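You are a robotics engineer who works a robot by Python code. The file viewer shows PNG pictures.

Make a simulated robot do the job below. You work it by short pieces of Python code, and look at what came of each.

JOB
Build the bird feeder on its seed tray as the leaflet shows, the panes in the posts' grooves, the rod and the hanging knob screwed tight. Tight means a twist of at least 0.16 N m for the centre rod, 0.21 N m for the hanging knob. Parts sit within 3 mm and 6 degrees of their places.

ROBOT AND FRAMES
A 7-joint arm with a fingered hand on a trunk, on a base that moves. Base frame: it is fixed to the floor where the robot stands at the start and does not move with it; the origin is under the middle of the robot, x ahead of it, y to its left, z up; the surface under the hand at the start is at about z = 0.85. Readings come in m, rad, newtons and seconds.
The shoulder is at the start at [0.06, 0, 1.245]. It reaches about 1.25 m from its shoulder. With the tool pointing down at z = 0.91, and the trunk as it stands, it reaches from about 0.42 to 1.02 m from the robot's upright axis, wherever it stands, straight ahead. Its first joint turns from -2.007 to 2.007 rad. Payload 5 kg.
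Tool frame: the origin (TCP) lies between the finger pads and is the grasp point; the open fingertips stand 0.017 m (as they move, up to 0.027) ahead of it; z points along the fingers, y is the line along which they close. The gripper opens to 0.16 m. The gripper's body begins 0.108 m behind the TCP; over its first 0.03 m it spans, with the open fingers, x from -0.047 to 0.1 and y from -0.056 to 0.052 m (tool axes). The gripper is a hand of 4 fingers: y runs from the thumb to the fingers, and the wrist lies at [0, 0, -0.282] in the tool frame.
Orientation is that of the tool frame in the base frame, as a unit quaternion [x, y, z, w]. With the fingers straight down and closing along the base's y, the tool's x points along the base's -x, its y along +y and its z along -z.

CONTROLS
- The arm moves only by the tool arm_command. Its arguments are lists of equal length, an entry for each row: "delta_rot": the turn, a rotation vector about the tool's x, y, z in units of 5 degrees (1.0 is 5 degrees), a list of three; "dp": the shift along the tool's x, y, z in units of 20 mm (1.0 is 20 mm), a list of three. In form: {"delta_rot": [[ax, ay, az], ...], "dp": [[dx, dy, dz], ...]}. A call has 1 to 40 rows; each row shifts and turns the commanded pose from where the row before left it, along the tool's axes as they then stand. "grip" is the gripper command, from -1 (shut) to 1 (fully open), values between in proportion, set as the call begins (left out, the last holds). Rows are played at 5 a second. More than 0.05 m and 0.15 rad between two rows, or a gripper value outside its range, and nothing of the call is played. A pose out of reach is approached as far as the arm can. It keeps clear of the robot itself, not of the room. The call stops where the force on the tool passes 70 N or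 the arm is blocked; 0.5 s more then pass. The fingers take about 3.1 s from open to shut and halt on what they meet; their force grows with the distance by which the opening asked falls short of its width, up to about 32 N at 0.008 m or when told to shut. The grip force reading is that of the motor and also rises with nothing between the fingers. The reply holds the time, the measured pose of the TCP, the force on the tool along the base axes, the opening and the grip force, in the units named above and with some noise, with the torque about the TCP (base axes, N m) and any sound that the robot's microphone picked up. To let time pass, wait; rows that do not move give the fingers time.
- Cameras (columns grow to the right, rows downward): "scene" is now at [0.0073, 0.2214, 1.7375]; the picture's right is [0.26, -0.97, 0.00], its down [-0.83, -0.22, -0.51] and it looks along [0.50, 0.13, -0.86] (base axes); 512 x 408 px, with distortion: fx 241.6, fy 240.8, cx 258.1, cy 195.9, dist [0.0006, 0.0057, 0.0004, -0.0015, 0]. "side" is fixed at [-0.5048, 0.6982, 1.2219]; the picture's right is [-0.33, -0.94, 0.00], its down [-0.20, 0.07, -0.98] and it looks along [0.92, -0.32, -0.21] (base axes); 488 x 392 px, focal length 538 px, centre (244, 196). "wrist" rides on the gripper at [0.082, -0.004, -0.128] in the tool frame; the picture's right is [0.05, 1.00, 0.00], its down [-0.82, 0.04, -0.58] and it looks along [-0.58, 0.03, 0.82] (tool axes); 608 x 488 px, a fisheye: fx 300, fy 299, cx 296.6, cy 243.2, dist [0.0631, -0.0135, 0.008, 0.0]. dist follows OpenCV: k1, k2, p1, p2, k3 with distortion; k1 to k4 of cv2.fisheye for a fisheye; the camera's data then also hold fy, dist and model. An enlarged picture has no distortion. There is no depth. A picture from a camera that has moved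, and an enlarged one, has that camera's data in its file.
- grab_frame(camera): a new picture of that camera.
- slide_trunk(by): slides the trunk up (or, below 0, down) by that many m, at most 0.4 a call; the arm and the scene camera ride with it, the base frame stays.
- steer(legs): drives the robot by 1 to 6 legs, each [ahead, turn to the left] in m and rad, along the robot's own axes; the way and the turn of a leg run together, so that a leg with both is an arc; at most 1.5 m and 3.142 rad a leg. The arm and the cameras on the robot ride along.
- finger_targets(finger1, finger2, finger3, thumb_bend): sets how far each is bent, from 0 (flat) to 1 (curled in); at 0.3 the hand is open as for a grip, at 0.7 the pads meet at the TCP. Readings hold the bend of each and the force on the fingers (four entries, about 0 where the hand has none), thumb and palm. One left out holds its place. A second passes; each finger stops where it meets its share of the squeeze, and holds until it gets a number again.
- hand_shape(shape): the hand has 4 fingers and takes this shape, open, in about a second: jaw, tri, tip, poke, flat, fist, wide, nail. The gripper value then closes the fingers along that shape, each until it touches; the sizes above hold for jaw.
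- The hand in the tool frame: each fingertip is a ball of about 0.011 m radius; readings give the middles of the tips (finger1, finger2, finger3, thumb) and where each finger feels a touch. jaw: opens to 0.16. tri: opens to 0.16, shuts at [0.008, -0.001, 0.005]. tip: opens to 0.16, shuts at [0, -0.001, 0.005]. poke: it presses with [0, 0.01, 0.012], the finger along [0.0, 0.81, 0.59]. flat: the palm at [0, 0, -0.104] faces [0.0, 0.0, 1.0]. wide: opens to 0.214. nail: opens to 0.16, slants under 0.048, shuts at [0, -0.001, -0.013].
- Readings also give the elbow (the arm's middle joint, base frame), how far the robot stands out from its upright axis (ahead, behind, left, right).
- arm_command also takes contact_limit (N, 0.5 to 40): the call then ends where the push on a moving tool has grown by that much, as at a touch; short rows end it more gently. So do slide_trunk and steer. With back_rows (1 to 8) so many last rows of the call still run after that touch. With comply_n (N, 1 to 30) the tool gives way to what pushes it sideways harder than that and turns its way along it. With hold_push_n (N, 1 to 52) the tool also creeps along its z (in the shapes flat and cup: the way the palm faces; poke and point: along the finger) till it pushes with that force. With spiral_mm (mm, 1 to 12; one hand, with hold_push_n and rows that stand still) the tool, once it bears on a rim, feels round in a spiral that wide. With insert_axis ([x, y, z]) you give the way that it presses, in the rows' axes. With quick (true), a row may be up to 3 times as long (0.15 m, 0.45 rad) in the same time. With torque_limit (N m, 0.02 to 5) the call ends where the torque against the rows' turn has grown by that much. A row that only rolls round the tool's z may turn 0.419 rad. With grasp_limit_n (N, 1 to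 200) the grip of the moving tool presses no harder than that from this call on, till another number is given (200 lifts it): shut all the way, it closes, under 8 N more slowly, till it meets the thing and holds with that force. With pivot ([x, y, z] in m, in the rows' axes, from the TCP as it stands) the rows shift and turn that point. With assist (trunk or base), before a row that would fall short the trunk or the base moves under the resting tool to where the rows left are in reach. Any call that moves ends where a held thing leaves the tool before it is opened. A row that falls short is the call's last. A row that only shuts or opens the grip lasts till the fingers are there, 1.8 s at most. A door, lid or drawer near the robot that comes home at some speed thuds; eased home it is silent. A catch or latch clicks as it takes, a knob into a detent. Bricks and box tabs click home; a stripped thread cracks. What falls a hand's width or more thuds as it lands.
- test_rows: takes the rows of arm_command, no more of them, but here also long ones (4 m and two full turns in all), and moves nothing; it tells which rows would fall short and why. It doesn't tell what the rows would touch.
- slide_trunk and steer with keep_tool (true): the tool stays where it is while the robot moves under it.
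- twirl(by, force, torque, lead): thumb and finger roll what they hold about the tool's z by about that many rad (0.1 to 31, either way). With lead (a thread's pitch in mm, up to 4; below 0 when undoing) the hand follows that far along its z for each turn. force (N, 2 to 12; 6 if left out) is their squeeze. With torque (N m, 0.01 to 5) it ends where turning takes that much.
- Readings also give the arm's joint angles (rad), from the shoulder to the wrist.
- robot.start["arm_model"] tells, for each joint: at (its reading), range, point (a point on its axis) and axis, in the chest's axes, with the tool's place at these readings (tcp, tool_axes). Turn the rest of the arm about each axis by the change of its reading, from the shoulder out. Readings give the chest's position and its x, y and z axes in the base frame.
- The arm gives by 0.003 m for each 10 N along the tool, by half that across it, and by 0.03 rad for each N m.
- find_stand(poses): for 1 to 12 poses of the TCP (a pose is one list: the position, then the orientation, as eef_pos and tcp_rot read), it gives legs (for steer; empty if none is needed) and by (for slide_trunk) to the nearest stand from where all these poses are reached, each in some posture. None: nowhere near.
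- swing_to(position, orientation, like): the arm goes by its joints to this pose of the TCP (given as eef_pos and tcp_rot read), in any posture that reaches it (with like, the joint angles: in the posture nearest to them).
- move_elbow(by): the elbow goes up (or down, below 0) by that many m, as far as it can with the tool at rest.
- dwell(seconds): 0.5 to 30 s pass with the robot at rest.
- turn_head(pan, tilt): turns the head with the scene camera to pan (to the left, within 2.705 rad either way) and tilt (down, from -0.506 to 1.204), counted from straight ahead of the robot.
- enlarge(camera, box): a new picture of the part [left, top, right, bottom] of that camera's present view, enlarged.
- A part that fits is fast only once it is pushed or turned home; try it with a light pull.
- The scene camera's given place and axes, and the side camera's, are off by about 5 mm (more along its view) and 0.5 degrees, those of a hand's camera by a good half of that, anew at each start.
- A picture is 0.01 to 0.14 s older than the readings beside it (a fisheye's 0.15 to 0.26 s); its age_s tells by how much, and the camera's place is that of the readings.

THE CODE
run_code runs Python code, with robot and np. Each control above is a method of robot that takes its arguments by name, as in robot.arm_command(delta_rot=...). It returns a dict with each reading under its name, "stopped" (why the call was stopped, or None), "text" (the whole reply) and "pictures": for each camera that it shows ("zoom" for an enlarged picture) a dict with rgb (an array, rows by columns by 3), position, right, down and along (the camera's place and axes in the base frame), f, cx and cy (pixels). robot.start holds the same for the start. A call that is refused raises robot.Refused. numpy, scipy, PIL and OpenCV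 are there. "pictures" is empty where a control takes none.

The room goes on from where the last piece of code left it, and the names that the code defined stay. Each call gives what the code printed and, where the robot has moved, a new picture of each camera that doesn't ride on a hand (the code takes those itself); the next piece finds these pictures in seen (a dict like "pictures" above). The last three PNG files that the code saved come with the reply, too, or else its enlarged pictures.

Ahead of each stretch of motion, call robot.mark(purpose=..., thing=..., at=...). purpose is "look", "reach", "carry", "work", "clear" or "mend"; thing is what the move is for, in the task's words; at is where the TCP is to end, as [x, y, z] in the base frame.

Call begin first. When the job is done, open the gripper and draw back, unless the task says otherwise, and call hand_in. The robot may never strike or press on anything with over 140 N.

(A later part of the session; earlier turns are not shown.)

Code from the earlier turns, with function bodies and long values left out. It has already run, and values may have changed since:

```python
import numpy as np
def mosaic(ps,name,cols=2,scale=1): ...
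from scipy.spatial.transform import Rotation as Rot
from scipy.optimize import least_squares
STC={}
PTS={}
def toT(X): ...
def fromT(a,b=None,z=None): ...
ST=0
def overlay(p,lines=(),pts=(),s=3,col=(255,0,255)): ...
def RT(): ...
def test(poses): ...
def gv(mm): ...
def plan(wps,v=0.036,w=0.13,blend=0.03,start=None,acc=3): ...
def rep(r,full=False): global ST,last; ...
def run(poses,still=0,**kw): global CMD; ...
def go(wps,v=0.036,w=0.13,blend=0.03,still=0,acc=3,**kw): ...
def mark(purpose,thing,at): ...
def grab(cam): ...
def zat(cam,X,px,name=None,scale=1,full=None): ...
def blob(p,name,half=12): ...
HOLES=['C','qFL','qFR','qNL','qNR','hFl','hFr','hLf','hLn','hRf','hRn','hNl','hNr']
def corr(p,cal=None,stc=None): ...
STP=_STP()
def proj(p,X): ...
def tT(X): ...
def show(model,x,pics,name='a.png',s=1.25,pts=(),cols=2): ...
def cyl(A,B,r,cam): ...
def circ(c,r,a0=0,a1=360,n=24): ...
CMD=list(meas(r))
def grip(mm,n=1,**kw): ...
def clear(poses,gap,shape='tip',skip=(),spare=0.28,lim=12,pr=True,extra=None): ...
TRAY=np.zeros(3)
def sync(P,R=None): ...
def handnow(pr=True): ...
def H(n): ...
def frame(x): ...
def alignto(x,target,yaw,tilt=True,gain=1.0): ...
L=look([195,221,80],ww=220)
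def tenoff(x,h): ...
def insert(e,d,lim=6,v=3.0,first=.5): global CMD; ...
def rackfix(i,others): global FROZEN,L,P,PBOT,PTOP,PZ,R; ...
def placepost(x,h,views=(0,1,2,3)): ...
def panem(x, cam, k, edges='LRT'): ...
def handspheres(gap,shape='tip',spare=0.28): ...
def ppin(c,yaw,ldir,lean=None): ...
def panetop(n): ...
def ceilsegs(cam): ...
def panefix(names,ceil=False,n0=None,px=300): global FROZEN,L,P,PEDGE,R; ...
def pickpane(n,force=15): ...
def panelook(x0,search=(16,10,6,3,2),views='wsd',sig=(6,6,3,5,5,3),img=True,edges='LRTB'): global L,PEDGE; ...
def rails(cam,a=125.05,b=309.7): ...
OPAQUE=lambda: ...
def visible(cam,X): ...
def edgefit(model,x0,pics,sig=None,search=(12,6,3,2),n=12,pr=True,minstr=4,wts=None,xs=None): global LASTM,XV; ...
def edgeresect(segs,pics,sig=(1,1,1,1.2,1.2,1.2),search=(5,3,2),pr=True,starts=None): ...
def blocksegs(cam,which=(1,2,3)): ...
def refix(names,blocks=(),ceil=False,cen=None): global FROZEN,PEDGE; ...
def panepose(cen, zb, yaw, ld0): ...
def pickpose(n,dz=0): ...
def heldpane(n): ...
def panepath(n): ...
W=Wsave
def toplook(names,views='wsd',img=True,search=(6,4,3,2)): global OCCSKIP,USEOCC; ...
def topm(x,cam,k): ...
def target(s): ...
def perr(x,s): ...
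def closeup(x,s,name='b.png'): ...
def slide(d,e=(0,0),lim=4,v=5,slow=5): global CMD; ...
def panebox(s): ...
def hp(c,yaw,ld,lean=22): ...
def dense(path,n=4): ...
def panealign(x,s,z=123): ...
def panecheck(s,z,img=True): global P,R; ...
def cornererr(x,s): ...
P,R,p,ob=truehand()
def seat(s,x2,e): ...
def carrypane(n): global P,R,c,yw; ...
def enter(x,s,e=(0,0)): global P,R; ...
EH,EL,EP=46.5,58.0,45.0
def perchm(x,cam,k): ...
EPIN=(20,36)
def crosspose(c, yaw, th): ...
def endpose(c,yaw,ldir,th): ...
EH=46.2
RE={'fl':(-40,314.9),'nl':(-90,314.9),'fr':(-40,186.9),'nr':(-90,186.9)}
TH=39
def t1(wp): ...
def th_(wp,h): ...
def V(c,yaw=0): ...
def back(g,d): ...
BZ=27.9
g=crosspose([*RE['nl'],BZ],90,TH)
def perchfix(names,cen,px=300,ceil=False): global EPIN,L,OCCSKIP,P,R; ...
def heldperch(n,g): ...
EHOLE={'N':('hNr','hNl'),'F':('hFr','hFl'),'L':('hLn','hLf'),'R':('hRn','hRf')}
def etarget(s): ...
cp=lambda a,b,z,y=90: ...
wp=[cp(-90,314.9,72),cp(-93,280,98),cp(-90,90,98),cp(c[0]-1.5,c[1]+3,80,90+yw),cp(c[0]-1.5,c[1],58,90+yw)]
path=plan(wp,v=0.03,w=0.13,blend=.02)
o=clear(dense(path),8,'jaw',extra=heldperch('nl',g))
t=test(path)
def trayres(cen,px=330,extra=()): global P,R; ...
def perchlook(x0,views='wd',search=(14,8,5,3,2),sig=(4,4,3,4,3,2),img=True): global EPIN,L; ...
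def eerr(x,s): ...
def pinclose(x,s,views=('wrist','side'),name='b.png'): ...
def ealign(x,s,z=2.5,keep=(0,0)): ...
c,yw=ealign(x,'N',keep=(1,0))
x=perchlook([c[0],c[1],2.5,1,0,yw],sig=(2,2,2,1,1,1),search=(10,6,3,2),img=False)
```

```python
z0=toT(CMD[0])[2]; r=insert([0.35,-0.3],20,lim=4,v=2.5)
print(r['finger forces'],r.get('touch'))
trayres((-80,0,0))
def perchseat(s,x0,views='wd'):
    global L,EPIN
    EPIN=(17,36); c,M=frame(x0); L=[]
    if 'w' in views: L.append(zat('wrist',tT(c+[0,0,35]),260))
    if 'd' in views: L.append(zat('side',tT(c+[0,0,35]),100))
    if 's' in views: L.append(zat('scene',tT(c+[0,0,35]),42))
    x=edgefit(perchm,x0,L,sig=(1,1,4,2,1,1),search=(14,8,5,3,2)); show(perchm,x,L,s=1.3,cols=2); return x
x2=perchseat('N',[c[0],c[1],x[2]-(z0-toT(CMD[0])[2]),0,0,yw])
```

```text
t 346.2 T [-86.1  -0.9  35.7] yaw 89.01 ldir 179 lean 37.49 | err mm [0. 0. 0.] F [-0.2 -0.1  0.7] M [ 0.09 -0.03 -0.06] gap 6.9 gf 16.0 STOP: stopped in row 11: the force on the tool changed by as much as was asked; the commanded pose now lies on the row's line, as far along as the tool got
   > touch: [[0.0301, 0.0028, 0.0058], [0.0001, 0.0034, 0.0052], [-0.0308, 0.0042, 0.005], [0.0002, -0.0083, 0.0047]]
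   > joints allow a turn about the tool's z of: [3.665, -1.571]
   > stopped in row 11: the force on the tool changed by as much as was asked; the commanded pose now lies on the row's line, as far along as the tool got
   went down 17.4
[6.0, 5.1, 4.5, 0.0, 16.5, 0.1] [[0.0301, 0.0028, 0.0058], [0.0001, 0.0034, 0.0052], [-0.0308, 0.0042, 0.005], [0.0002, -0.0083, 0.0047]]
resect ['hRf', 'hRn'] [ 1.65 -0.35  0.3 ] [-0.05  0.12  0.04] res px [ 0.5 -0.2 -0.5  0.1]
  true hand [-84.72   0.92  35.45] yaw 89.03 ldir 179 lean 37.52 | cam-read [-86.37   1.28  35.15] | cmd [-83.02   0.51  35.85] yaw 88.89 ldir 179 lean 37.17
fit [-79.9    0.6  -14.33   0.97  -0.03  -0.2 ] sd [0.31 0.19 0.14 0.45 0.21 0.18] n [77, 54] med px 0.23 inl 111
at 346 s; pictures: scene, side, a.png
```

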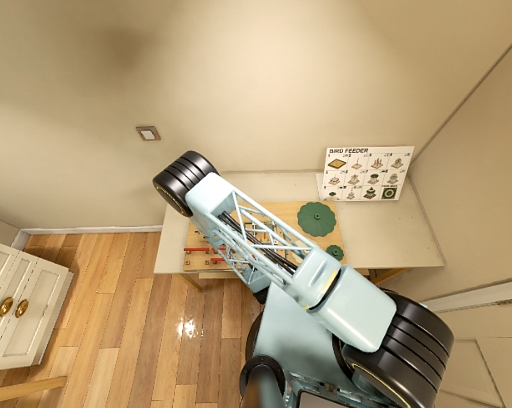

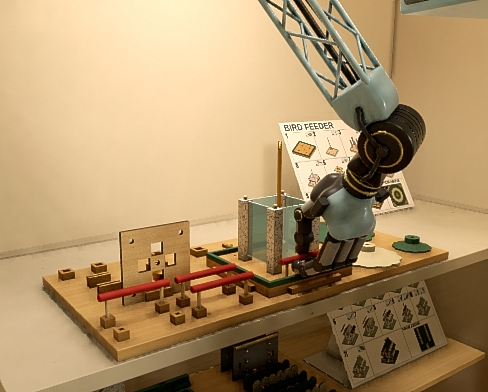

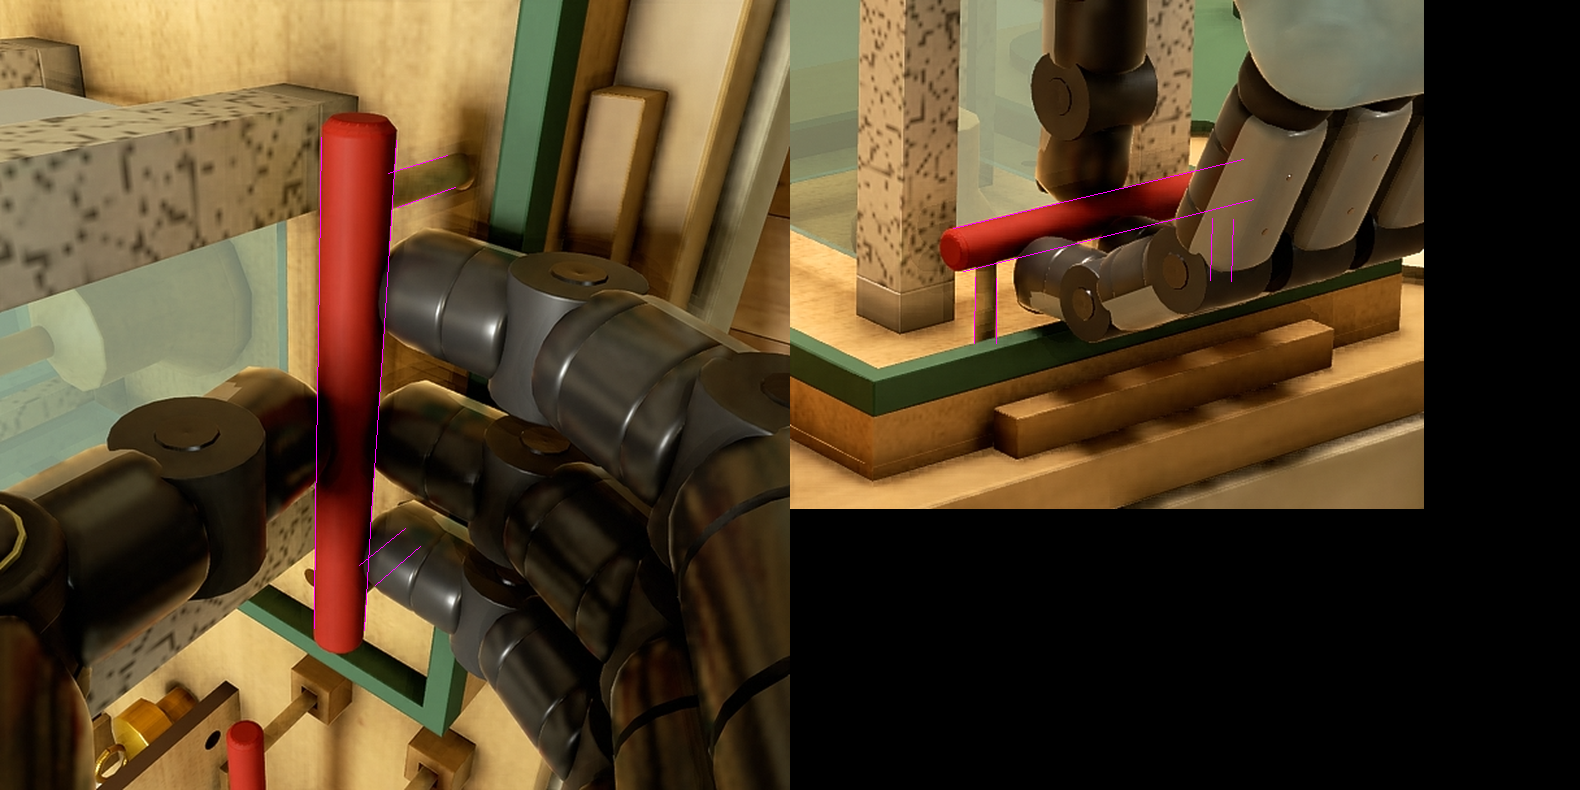

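```python
def perchbox(s):
    c={'N':(-80,0),'F':(80,0),'L':(0,80),'R':(0,-80)}[s]; ax=1 if s in 'NF' else 0
    def f(P,c=c,ax=ax):
        d=P-np.array([c[0],c[1],32.]); d=d.copy(); d[:,ax]=np.maximum(abs(d[:,ax])-54,0); return np.linalg.norm(d,axis=1)-6
    W['perch'+s]=f
perchbox('N')
def tl(d,base=None):
    p,R=base or CMD; return (p+R@np.array(d)/1000,R)
b0=tuple(CMD); g=crosspose([*RE['fl'],BZ],90,TH)
rel=[tl([0,-1.6,-1.2]),tl([0,-2.4,-2.5])]
wp=[tl([0,-2.4,-45]),cp(-112,90,95),cp(-80,290,85),back(g,34)]
path=plan(wp,v=0.034,w=0.13,blend=.02,start=rel[-1]); o=clear(dense(rel+path),17,'jaw'); t=test(rel+path); print(len(path),t)
clear([back(g,d) for d in range(0,34,3)],26,'jaw')
```

```text
clear: [('f3', 'rimN', -0.9, 0), ('f2', 'rimN', -0.8, 0), ('f1', 'rimN', -0.8, 0), ('f3', 'perchN', -0.2, 7), ('f2', 'perchN', 0.3, 7), ('f1', 'perchN', 0.8, 7), ('th', 'perchN', 2.9, 0), ('th', 'paneN', 3.4, 3), ('f3', 'tray', 9.1, 0), ('f2', 'tray', 9.2, 0)]
14 every row is in reach
fingertips at the last pose, as now bent (base frame): [[0.255, 0.568, 0.935], [0.246, 0.597, 0.934], [0.237, 0.625, 0.934], [0.268, 0.603, 0.953]]
clear: [('f2', 'rackperchfl', 2.4, 0), ('f1', 'rackperchfl', 2.4, 0), ('f3', 'rackperchfl', 2.4, 0), ('th', 'rackperchfl', 4.1, 0)]
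at 346 s; pictures: scene, side
```

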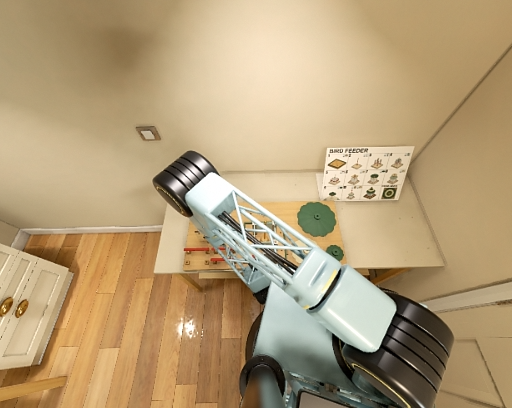

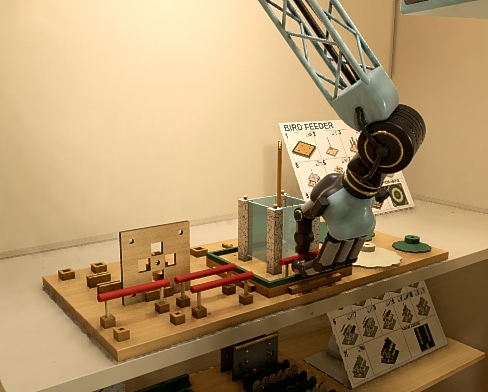

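```python
sync(P)
rel=[tl([0,-1.6,-1.2]),tl([0,-2.4,-2.8])]
clear(rel,17,'jaw')
mark('clear','perch',tl([0,-2.4,-45])[0]); r=run(rel,still=2,grip=gv(17)); print(r['finger forces'],r['fingertips'])
trayres((-80,0,0)); x2=perchseat('N',x2)
print('bar in tool',((R.T@(tT(frame(x2)[0]+frame(x2)[1]@[0,0,EH])-P))*1000).round(2))
```

```text
clear: [('f3', 'rimN', 0.1, 0), ('f2', 'rimN', 0.2, 0), ('f1', 'rimN', 0.3, 0), ('f3', 'perchN', 1.5, 1), ('f2', 'perchN', 2.0, 1), ('f1', 'perchN', 2.5, 1), ('th', 'perchN', 2.6, 0), ('th', 'paneN', 5.1, 0), ('f3', 'tray', 10.1, 0), ('f2', 'tray', 10.2, 0)]
t 347.5 T [-85.9   0.2  38.3] yaw 89.01 ldir 179 lean 37.32 | err mm [-1.4 -0.8 -0.8] F [ 0.6  0.6 -0.5] M [-0.03 -0.    0.  ] gap 17.1 gf 0.1 
   > mean force: [0.25, 0.0, 0.2]
   > joints allow a turn about the tool's z of: [3.665, -1.571]
[0.1, 0.0, 0.0, 0.1, 0.1, 0.0] [[0.03, 0.0178, 0.0049], [0.0003, 0.0168, 0.0061], [-0.0304, 0.0181, 0.0075], [0.0, -0.0214, 0.004]]
resect ['hRf', 'hRn'] [0.4  0.3  0.98] [-0.09 -0.24 -0.06] res px [-0.4 -0.2  0.1  0.2]
  true hand [-84.36   0.6   38.47] yaw 89.03 ldir 179 lean 37.41 | cam-read [-84.76   0.3   37.5 ] | cmd [-84.5    0.93  39.13] yaw 88.89 ldir 179 lean 37.17
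fit [-81.25   0.71 -14.72   3.02  -0.2   -0.2 ] sd [0.33 0.17 0.11 0.46 0.18 0.16] n [100, 64] med px 0.18 inl 139
bar in tool [-0.03 -0.11  8.98]
at 347 s; pictures: scene, side, a.png
```

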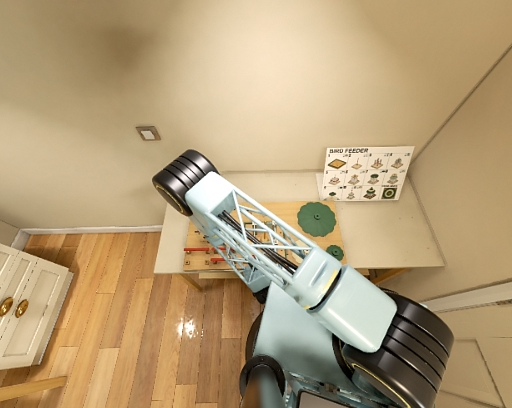

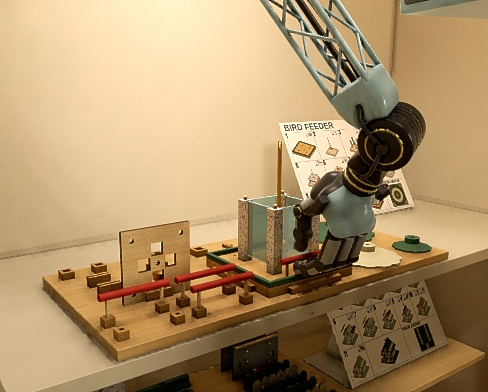

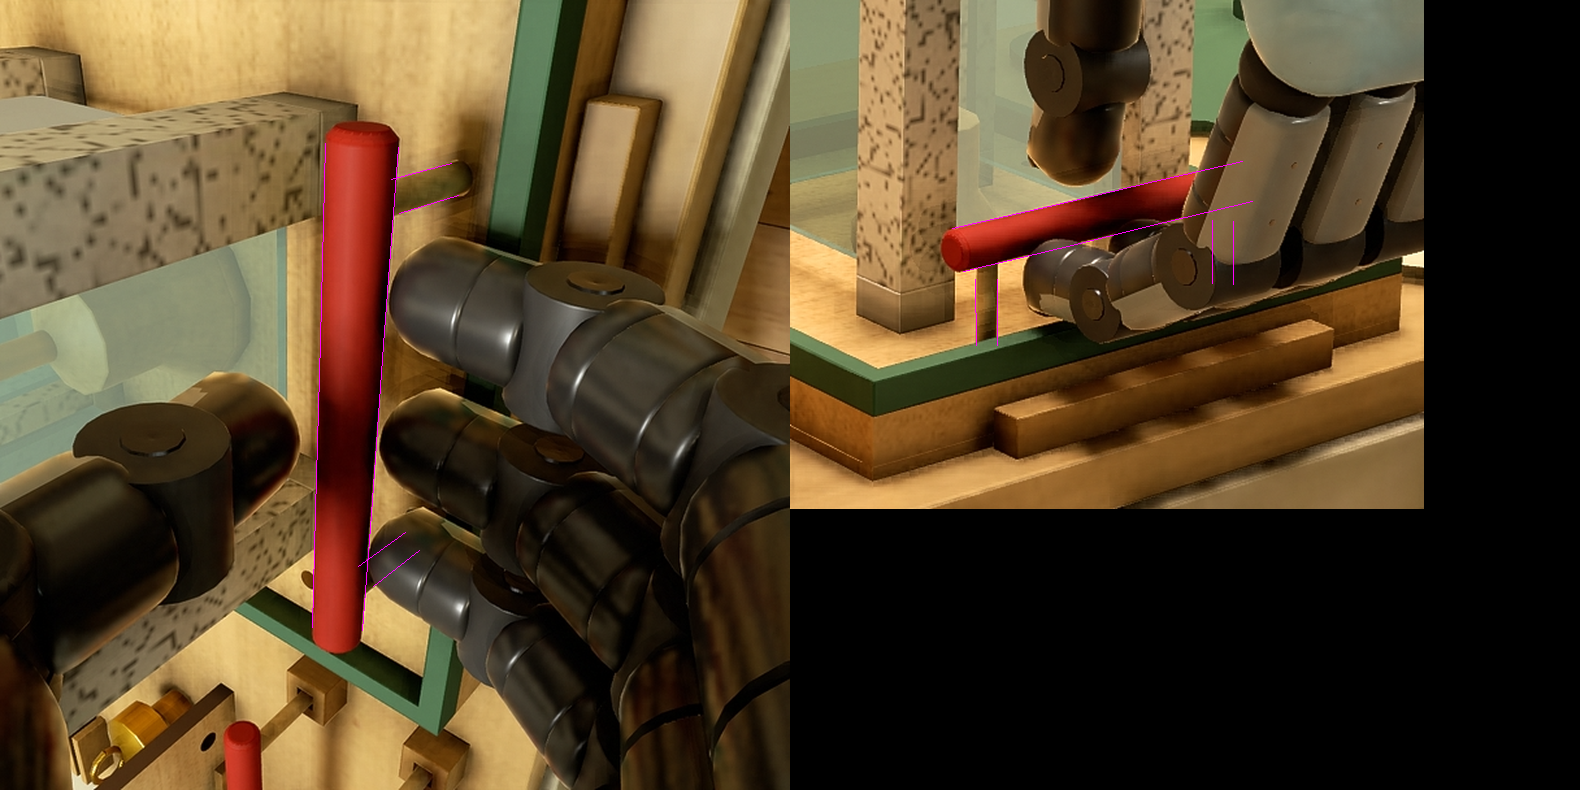

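```python
wp=[tl([0,0.5,-42]),cp(-112,90,95),cp(-80,290,85),back(g,34)]
path=plan(wp,v=0.034,w=0.13,blend=.02); o=clear(dense(path),17,'jaw'); t=test(path); print(len(path),t)
assert t.startswith('every')
mark('reach','perch',g[0])
r=run(path[:3]+path[3:],still=4,grip=gv(19))
perchfix(['fl','nr','fr'],(-50,290,20))
```

```text
clear: [('f3', 'perchN', 2.1, 0), ('f2', 'perchN', 2.6, 0), ('f1', 'perchN', 3.1, 0), ('f3', 'rimN', 4.0, 0), ('f2', 'rimN', 4.1, 0), ('f1', 'rimN', 4.1, 0), ('th', 'perchN', 4.3, 0), ('th', 'paneN', 7.1, 0)]
14 every row is in reach
fingertips at the last pose, as now bent (base frame): [[0.251, 0.566, 0.931], [0.243, 0.595, 0.931], [0.235, 0.624, 0.931], [0.273, 0.604, 0.956]]
t 351.2 T [-64.4 314.4  60. ] yaw 90.02 ldir -180 lean 35.20 | err mm [-1.7 -0.5  0.7] F [ 0.7  0.2 -0.3] M [ 0.02 -0.02 -0.05] gap 19.0 gf 0.0 
   > mean force: [0.33, 0.15, -0.12]
   > joints allow a turn about the tool's z of: [3.665, -2.269]
fit [ 2.18 -0.48  0.64 -0.58 -0.23  0.06] sd [0.09 0.07 0.16 1.02 1.16 0.63] n [212] med px 0.14 inl 205
  true hand [-62.1  314.86  60.35] yaw 90.11 ldir -180 lean 35.13 | cam-read [-64.28 315.35  59.71] | cmd [-62.77 314.9   59.32] yaw 90.00 ldir -180 lean 35.19
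at 351 s; pictures: scene, side, a.png
```

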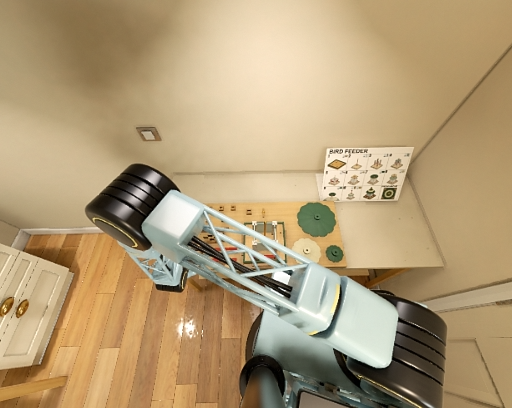

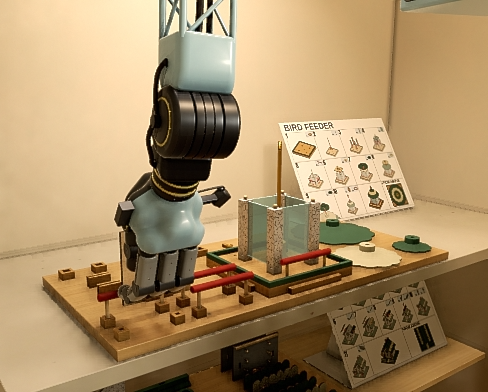

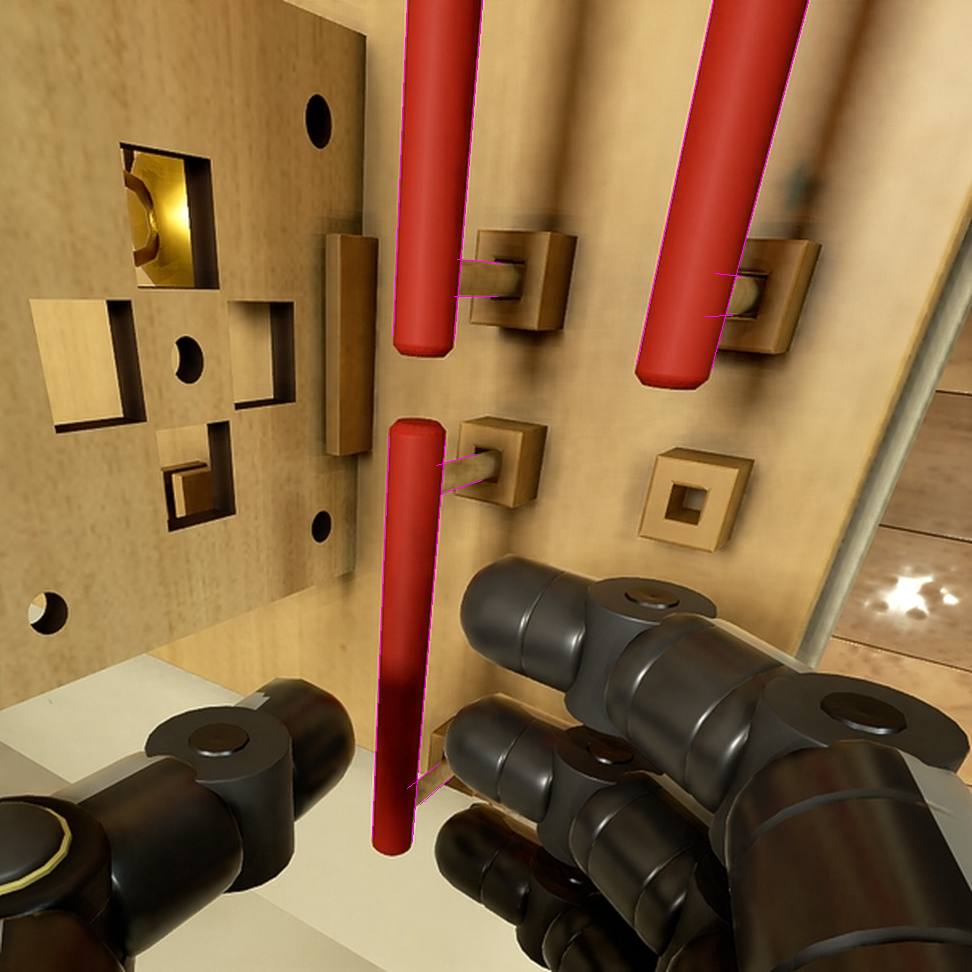

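```python
g=tl([0,1.4,0.3],crosspose([*RE['fl'],BZ],90,TH))
c,yw=etarget('F'); print(c,yw)
cq=lambda a,b,z,y: tl([0,1.4,0.3],crosspose([a,b,z],y,TH))
wp=[cq(-41,314.9,75,90),cq(-60,315,175,65),cq(50,255,185,5),cq(135,120,140,-60),cq(92,4,88,-88),cq(c[0]+1.5,c[1],58,-90+yw)]
hf=heldperch('fl',g); w0=W.pop('rackperchfl')
path=plan(wp,v=0.034,w=0.13,blend=.025,start=g); sync(P); o=clear(dense([g]+path)[4:],8,'jaw',extra=hf); t=test([g]+path); print(len(path),t)
assert t.startswith('every') and o[0][1][0]>1.5
r=go([g],v=0.009,acc=3,still=3,grip=gv(25))
perchfix(['fl','nr','fr'],(-50,290,20))
e=(R.T@(fromT(*RE['fl'],BZ)-P))*1000; print('bar in tool',e.round(2))
assert abs(e[1]+1.5)<2 and abs(e[2]-5)<1.3
r=grip(0,grasp_limit_n=16); print(r['fingertips'],r['finger forces']); assert 5<r['finger_gap']*1000<11
mark('carry','perch',cq(c[0],c[1],32,-90)[0]); r=run(path,still=4)
trayres((80,0,0))
x=perchlook([c[0]+1.5,c[1],11,0,0,0],views='wds'); eerr(x,'F'); pinclose(x,'F')
```

```text
[80.03   -0.1154] -0.3133986977368721
clear: [('held', 'board', 2.8, 0), ('held', 'rimF', 8.2, 115), ('th', 'paneF', 9.6, 115), ('held', 'rackperchfr', 10.7, 1), ('held', 'tray', 11.6, 115)]
29 every row is in reach
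fingertips at the last pose, as now bent (base frame): [[0.488, 0.37, 0.929], [0.497, 0.341, 0.93], [0.504, 0.312, 0.929], [0.465, 0.332, 0.955]]
t 353.1 T [-46.  313.7  29.9] yaw 90.02 ldir -180 lean 35.20 | err mm [-1.8 -1.2 -0.6] F [ 0.1  0.4 -0.1] M [-0.03 -0.02 -0.01] gap 24.6 gf 0.0 
   > mean force: [0.34, 0.33, 0.03]
   > joints allow a turn about the tool's z of: [3.665, -2.094]
fit [ 1.64  2.4  -0.38 -0.2  -0.12 -0.09] sd [0.08 0.06 0.13 1.01 1.17 0.68] n [172] med px 0.16 inl 159
  true hand [-43.59 314.82  30.08] yaw 90.11 ldir -180 lean 35.19 | cam-read [-45.22 312.41  30.46] | cmd [-44.15 314.9   30.48] yaw 90.00 ldir -180 lean 35.19
bar in tool [-0.08 -1.67  3.85]
t 354.4 T [-46.1 313.7  30. ] yaw 90.02 ldir -180 lean 35.20 | err mm [-1.9 -1.2 -0.5] F [ 0.7 -0.9 -0.6] M [-0.03 -0.02  0.  ] gap 8.0 gf 16.4 
   > mean force: [0.02, -0.14, -0.17]
   > touch: [[0.0303, 0.0037, 0.0039], [0.0007, 0.0042, 0.0046], [-0.0298, 0.005, 0.0048], [-0.0002, -0.0065, 0.0029]]
   > joints allow a turn about the tool's z of: [3.665, -2.094]
[[0.0297, 0.0134, 0.0056], [0.0005, 0.0133, 0.0061], [-0.0302, 0.013, 0.0066], [0.0003, -0.0165, 0.004]] [4.0, 2.8, 4.0, 0.1, 10.9, 0.1]
t 361.3 T [83.8 -2.1 57.9] yaw -90.58 ldir -1 lean 35.18 | err mm [-1.9 -1.9 -2.7] F [0.5 0.2 0.3] M [-0.03  0.01 -0.01] gap 7.4 gf 15.9 
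   > mean force: [-0.25, -0.15, -0.5]
   > touch: [[0.0302, 0.0039, 0.004], [-0.0007, 0.0053, 0.004], [-0.0296, 0.0056, 0.0034], [0.0001, -0.007, 0.0032]]
   > joints allow a turn about the tool's z of: [3.316, -4.014]
resect ['hLf', 'hLn'] [-0.58 -0.18  0.17] [0.   0.   1.27] res px [-0.1 -1.4  0.   2.9]
  true hand [83.35 -2.07 59.24] yaw -90.39 ldir -1 lean 35.23 | cam-read [83.93 -1.89 59.08] | cmd [85.68 -0.14 60.58] yaw -90.31 ldir -0 lean 35.19
fit [79.85 -1.37 11.94  1.81 -0.38 -0.67] sd [0.26 0.1  0.11 0.35 0.14 0.09] n [81, 38, 38] med px 0.39 inl 112
  pin errors ('hFr', 'hFl') [[-0.46, -1.27, 11.66], [0.11, -1.23, 12.22]]
at 361 s; pictures: scene, side, a.png, b.png
```

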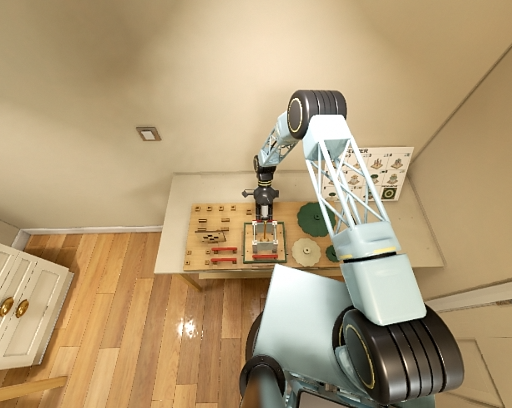

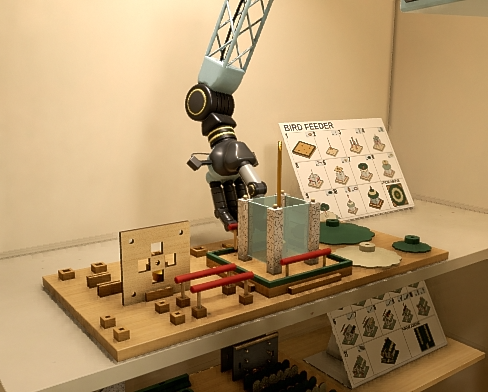

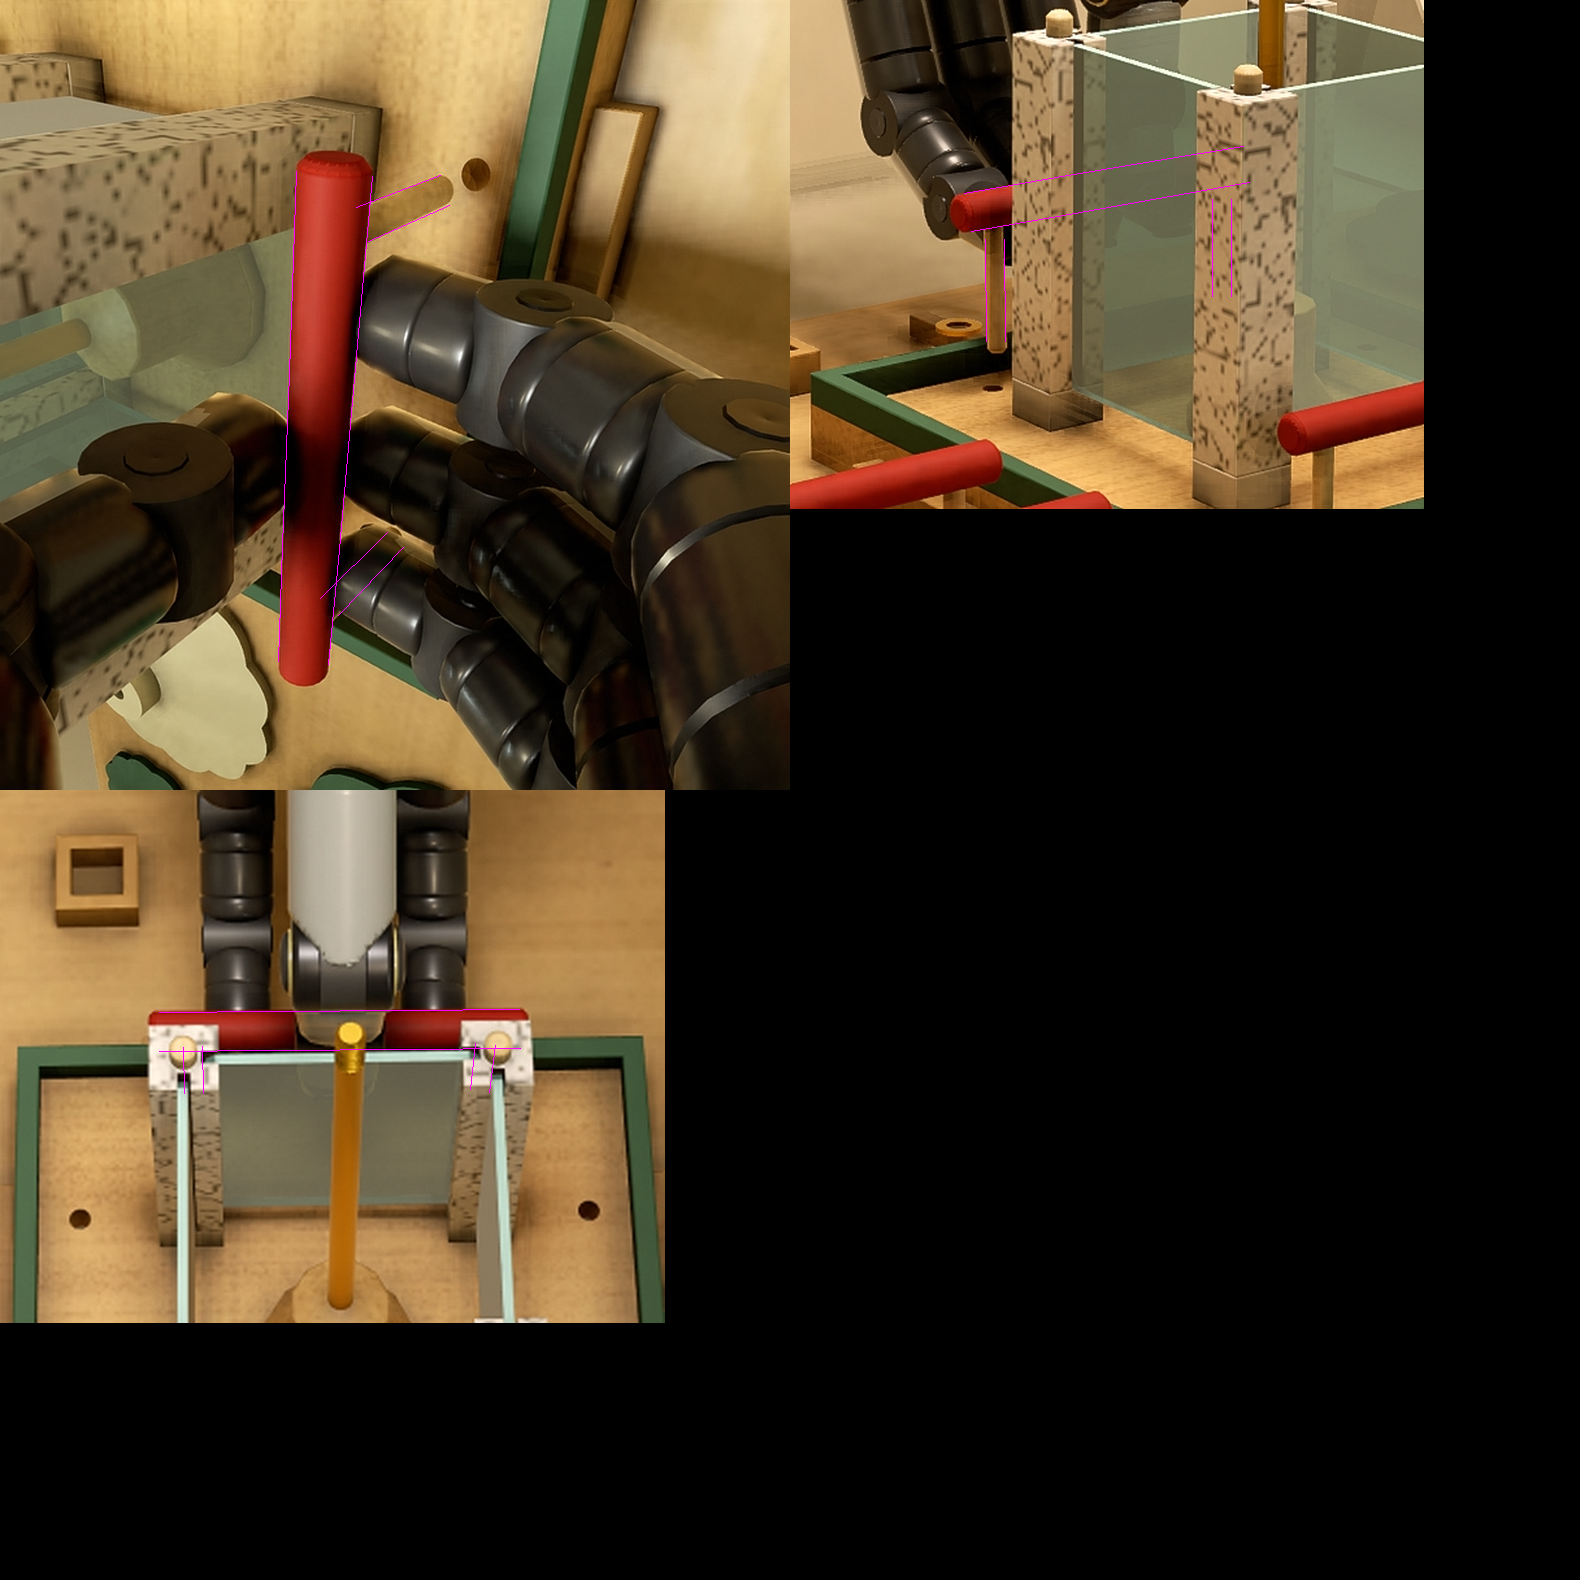

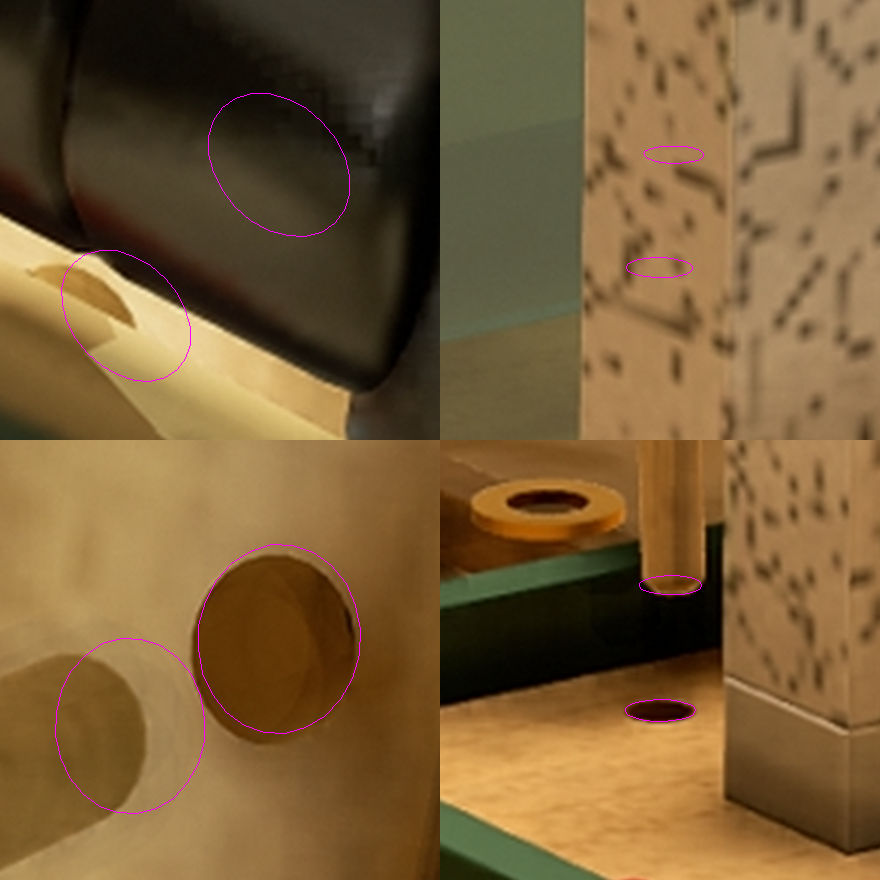

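```python
def holeres(names=None,px=110):
    global P,R
    f=grab('wrist'); key=('wrist',ST); STC.pop(key,None); q=corr(f); ps=[]; ns=[]
    for n in names or [h for h in HOLES if h[0]=='h']:
        u,v=proj(q,PTS[n])[0]
        if 35<u<573 and 35<v<453 and (PTS[n]-q['position'])@q['along']>0 and visible(toT(q['position']),H(n)[None]+[0,0,.5])[0]:
            ps.append(zat('wrist',PTS[n],px,full=f)); ns.append(n)
    piv=toT(STP[ST])
    def m(x,cam,k):
        D=Rot.from_rotvec(-np.array(x[3:])/1000).as_matrix(); return piv+(np.array(circ(H(ns[k]),3.37,n=16))-piv-x[:3])@D.T
    x=edgefit(m,np.zeros(6),ps,sig=np.array([1.5,1.5,1.5,2,2,2]),search=(22,14,8,4,3),n=2); print(ns)
    STC[key]=np.r_[RT()@x[:3]/1000,RT()@x[3:]/1000]; P,R=handnow()
EARC=False
def perchm(x,cam,k):
    c,M=frame(x[:6]); f=lambda *v:c+M@np.array(v,float); S=[]
    for y0,y1 in ((-55,-20),(-20,20),(20,55)): S+=cyl(f(0,y0,EH),f(0,y1,EH),6,cam)
    for s in (1,-1):
        S+=cyl(f(0,s*EP,EPIN[0]),f(0,s*EP,(EPIN[0]+EPIN[1])/2),3,cam)+cyl(f(0,s*EP,(EPIN[0]+EPIN[1])/2),f(0,s*EP,EPIN[1]),3,cam)
        if EARC and np.linalg.norm(cam-c)<400:
            d=(cam-f(0,s*EP,0))@M; a=np.arctan2(d[1],d[0]); t=a+np.radians([-55,0,55]); Q=[f(3.2*np.cos(u),s*EP+3.2*np.sin(u),1.5) for u in t]; S+=[(Q[0],Q[1]),(Q[1],Q[2])] if False else []
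    return S
def perchlook(x0,views='wd',search=(14,8,5,3,2),sig=(4,4,3,4,3,2),img=True,minstr=2.5):
    global L,EPIN
    EPIN=(2.5,36); c,M=frame(x0); L=[]; fw,fs,fd=grab('wrist'),grab('scene'),grab('side')
    if 'w' in views: L.append(zat('wrist',tT(c+[0,0,25]),260,full=fw))
    if 'd' in views: L.append(zat('side',tT(c+[0,0,25]),100,full=fd))
    if 's' in views: L.append(zat('scene',tT(c+[0,0,25]),42,full=fs))
    x=edgefit(perchm,x0,L,sig=sig,search=search,minstr=minstr)
    if img: show(perchm,x,L,s=1.3,cols=2)
    return x
def pinclose(x,s,views=('wrist','side'),name='b.png',holes=None):
    cc,M=frame(x); F={c:grab(c) for c in views}; ims=[]
    for n in holes or EHOLE[s]:
        X=tT(H(n)+[0,0,min(x[2],10)/2])
        for cam in views:
            p=zat(cam,X,{'wrist':100,'scene':40,'side':70}[cam],full=F[cam]); cp_=toT(corr(p)['position'])
            Ls=circ(H(n),3.35)+[S for sb in (1,-1) for S in circ(cc+M@[0,sb*45,1.4],3)+circ(cc+M@[0,sb*45,0],1.8)+cyl(cc+M@[0,sb*45,1.4],cc+M@[0,sb*45,30],3,cp_)]
            im=overlay(p,[tT(np.array(S)) for S in Ls],s=3); u,v=proj(corr(p),X)[0]*3; ims.append(im.crop((u-260,v-220,u+260,v+220)))
    mosaic(ims,name,cols=len(views))
holeres()
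x=perchlook([78.5,-1.4,12,3.5,-.3,-.6],views='wd',search=(10,6,4,3,2)); eerr(x,'F'); pinclose(x,'F',holes=['hFl'])
```

```text
fit [-0.17  0.17 -0.01  0.91  0.74  7.06] sd [0.09 0.12 0.26 1.81 1.13 0.65] n [32, 32, 32, 0] med px 0.13 inl 91
['hFl', 'hLf', 'hLn', 'hRf']
  true hand [83.76 -1.71 59.07] yaw -90.04 ldir -1 lean 35.27 | cam-read [83.93 -1.89 59.08] | cmd [85.68 -0.14 60.58] yaw -90.31 ldir -0 lean 35.19
fit [78.48 -1.74 11.98  4.08 -0.14 -0.12] sd [0.21 0.1  0.16 0.28 0.17 0.11] n [107, 36] med px 0.27 inl 116
  pin errors ('hFr', 'hFl') [[-1.4, -1.64, 11.88], [-1.69, -1.6, 12.09]]
at 361 s; pictures: a.png, b.png
```

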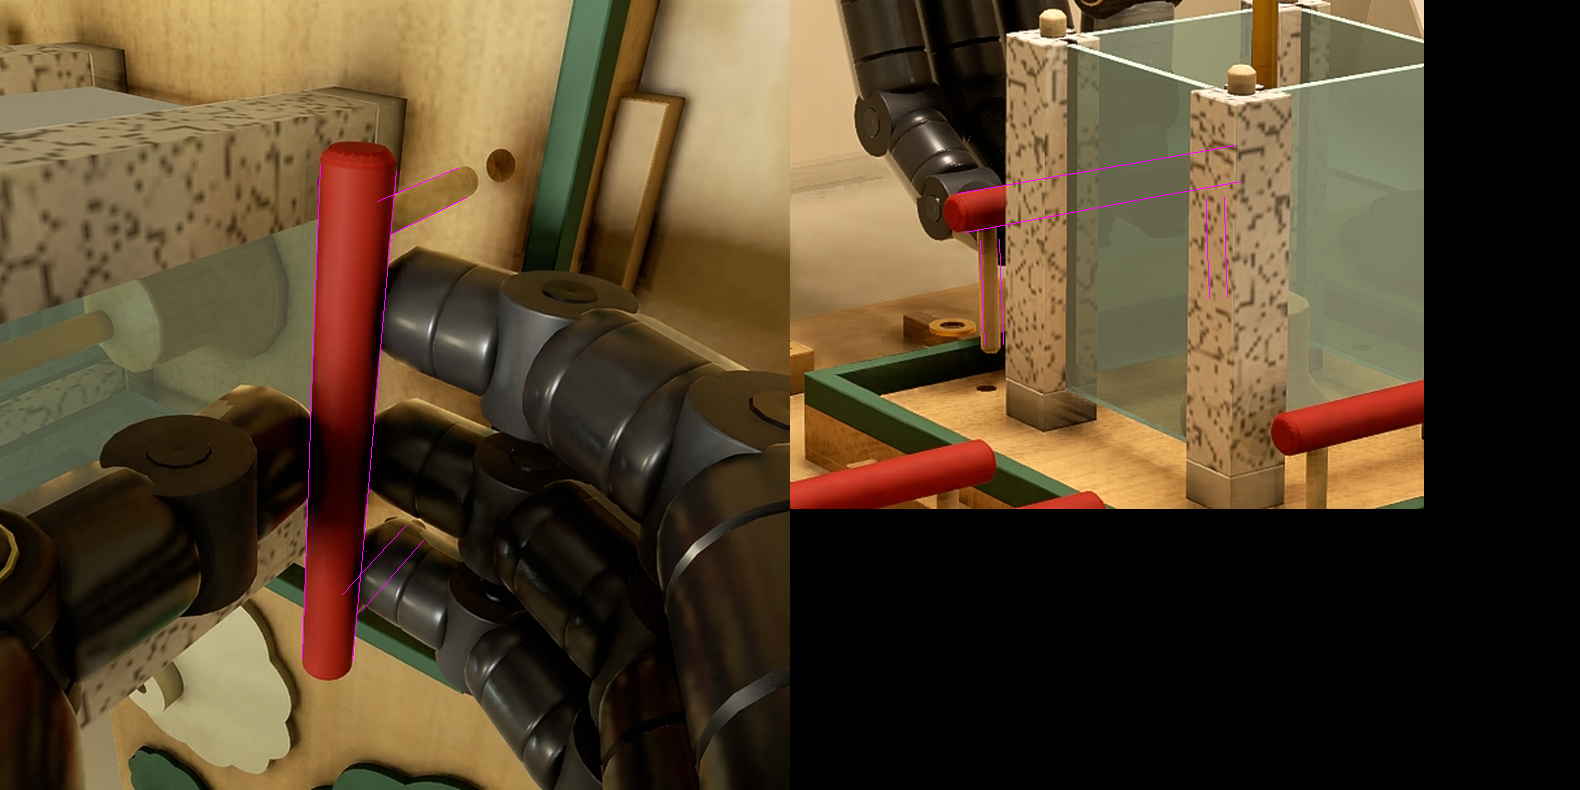

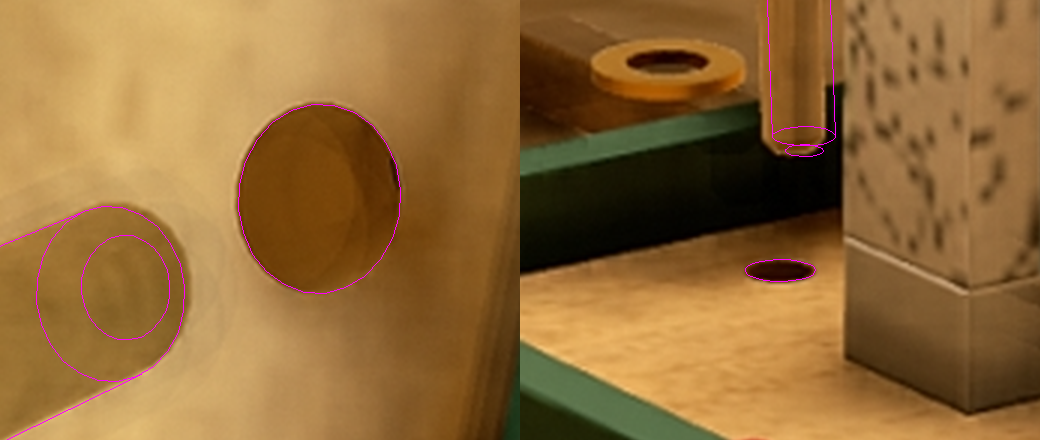

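```python
print(TRAY)
ps=[zat('scene',fromT(0,80,0),40),zat('scene',fromT(0,-80,0),40)]
for p in ps:
    for n in HOLES:
        if n[0]!='h': continue
        b=blob(p,n)
        if b is not None: print(n,b[1].round(2),b[2])
pd=zat('side',fromT(40,80,0),70)
mosaic([overlay(q,[tT(np.array(S)) for n in HOLES if n[0]=='h' for S in circ(H(n),3.35)],s=1.5) for q in ps+[pd]],'a.png')
```

```text
[ 0.0454  0.3221 -0.3134]
hLf [0.2  0.21 0.  ] (np.float64(6.7), np.float64(6.5))
hLn [0.2  0.18 0.  ] (np.float64(6.6), np.float64(6.6))
hRf [0.17 0.26 0.  ] (np.float64(6.8), np.float64(6.7))
hRn [0.19 0.2  0.  ] (np.float64(6.6), np.float64(6.7))
at 361 s; pictures: a.png
```

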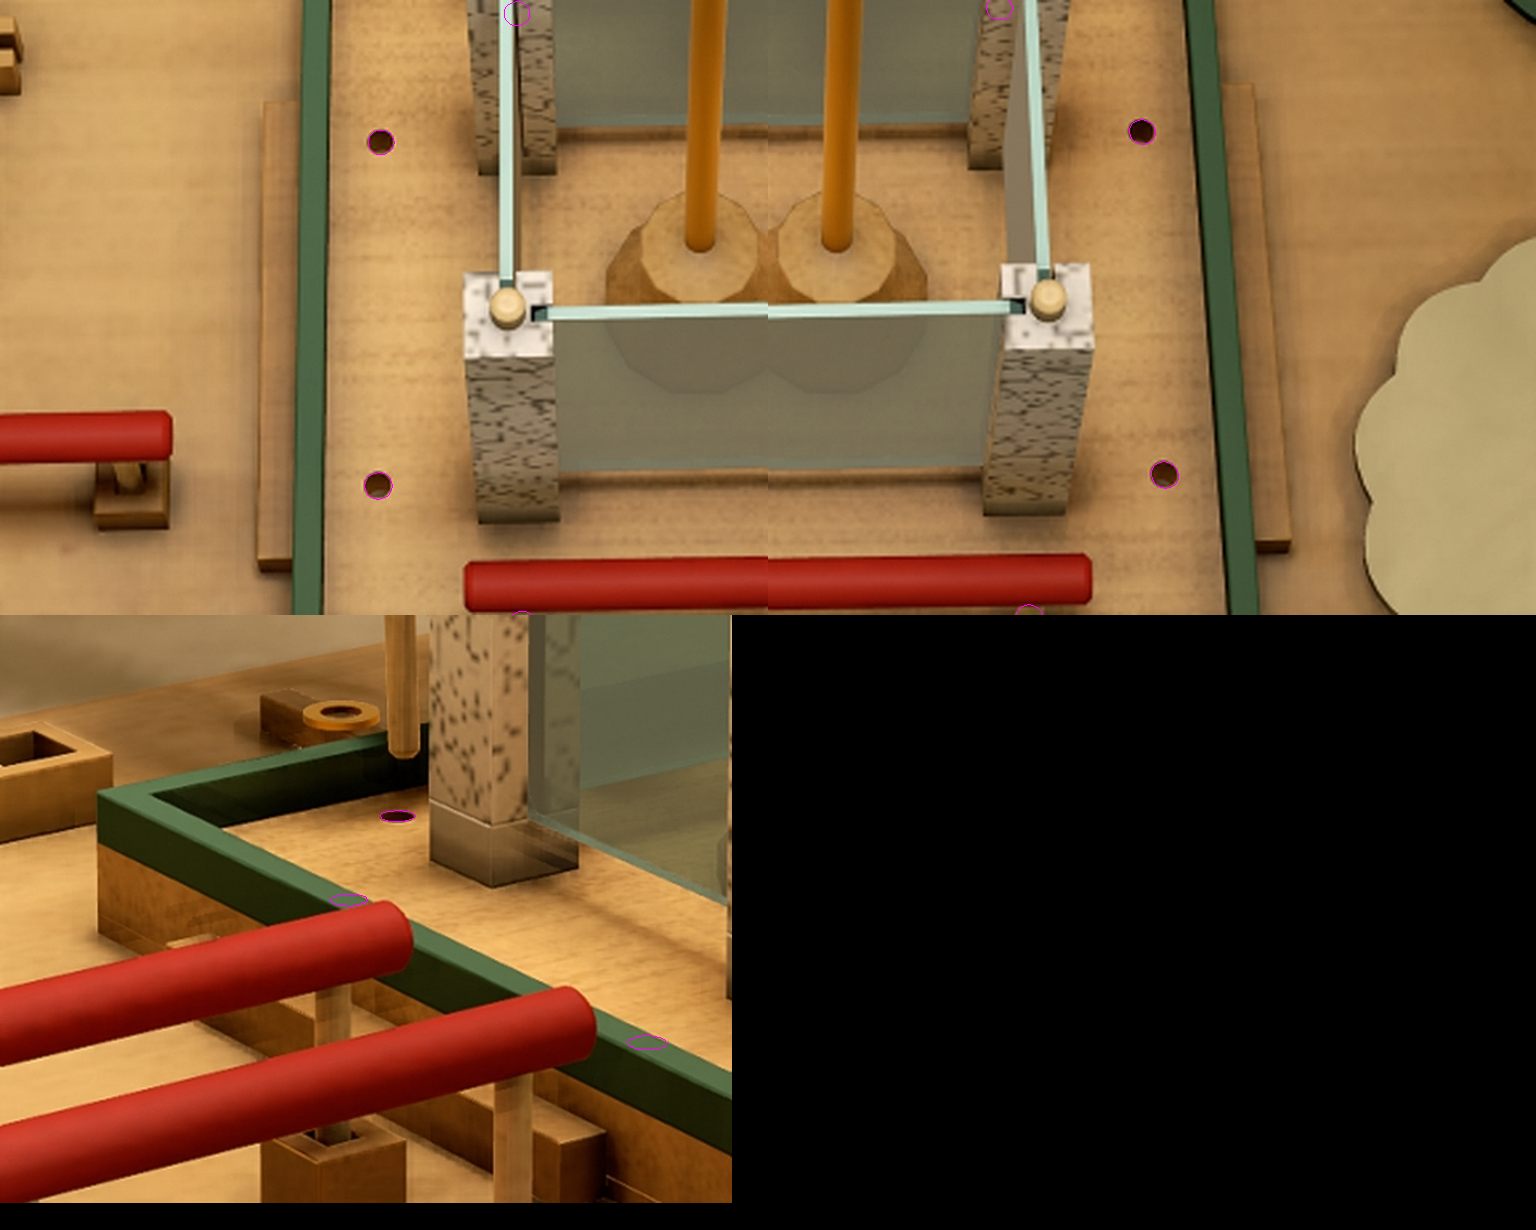

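```python
print(grab('wrist').keys())
rep(robot.dwell(seconds=0.5))
holeres()
x=perchlook([78.5,-1.4,12,3.5,-.3,-.6],views='wd',search=(10,6,4,3,2),img=False); eerr(x,'F'); pinclose(x,'F',holes=['hFl'])
```

```text
dict_keys(['position', 'right', 'down', 'along', 'f', 'cx', 'cy', 'fy', 'dist', 'model', 'age_s', 'rgb', 'cam', 'st'])
t 361.8 T [83.8 -2.1 58. ] yaw -90.58 ldir -1 lean 35.18 | err mm [-1.9 -1.9 -2.6] F [-0.3  1.  -1.6] M [0.   0.01 0.01] gap 7.4 gf 16.0 
   > mean force: [-0.29, -0.3, -0.4]
   > touch: [[0.0303, 0.0037, 0.004], [0.0005, 0.0053, 0.004], [-0.0297, 0.0049, 0.0044], [0.0004, -0.0069, 0.0021]]
fit [ 0.09  0.55 -0.21  0.22  0.42 -0.9 ] sd [0.1  0.12 0.26 1.79 1.12 0.68] n [32, 32, 32, 0] med px 0.11 inl 95
['hFl', 'hLf', 'hLn', 'hRf']
  true hand [84.03 -1.32 58.85] yaw -90.49 ldir -1 lean 35.25 | cam-read [83.94 -1.88 59.06] | cmd [85.68 -0.14 60.58] yaw -90.31 ldir -0 lean 35.19
fit [78.8  -1.35 11.74  4.02 -0.12 -0.56] sd [0.18 0.08 0.14 0.24 0.15 0.11] n [105, 57] med px 0.25 inl 139
  pin errors ('hFr', 'hFl') [[-1.42, -1.25, 11.68], [-1.04, -1.21, 11.81]]
at 362 s; pictures: scene, side, b.png
```

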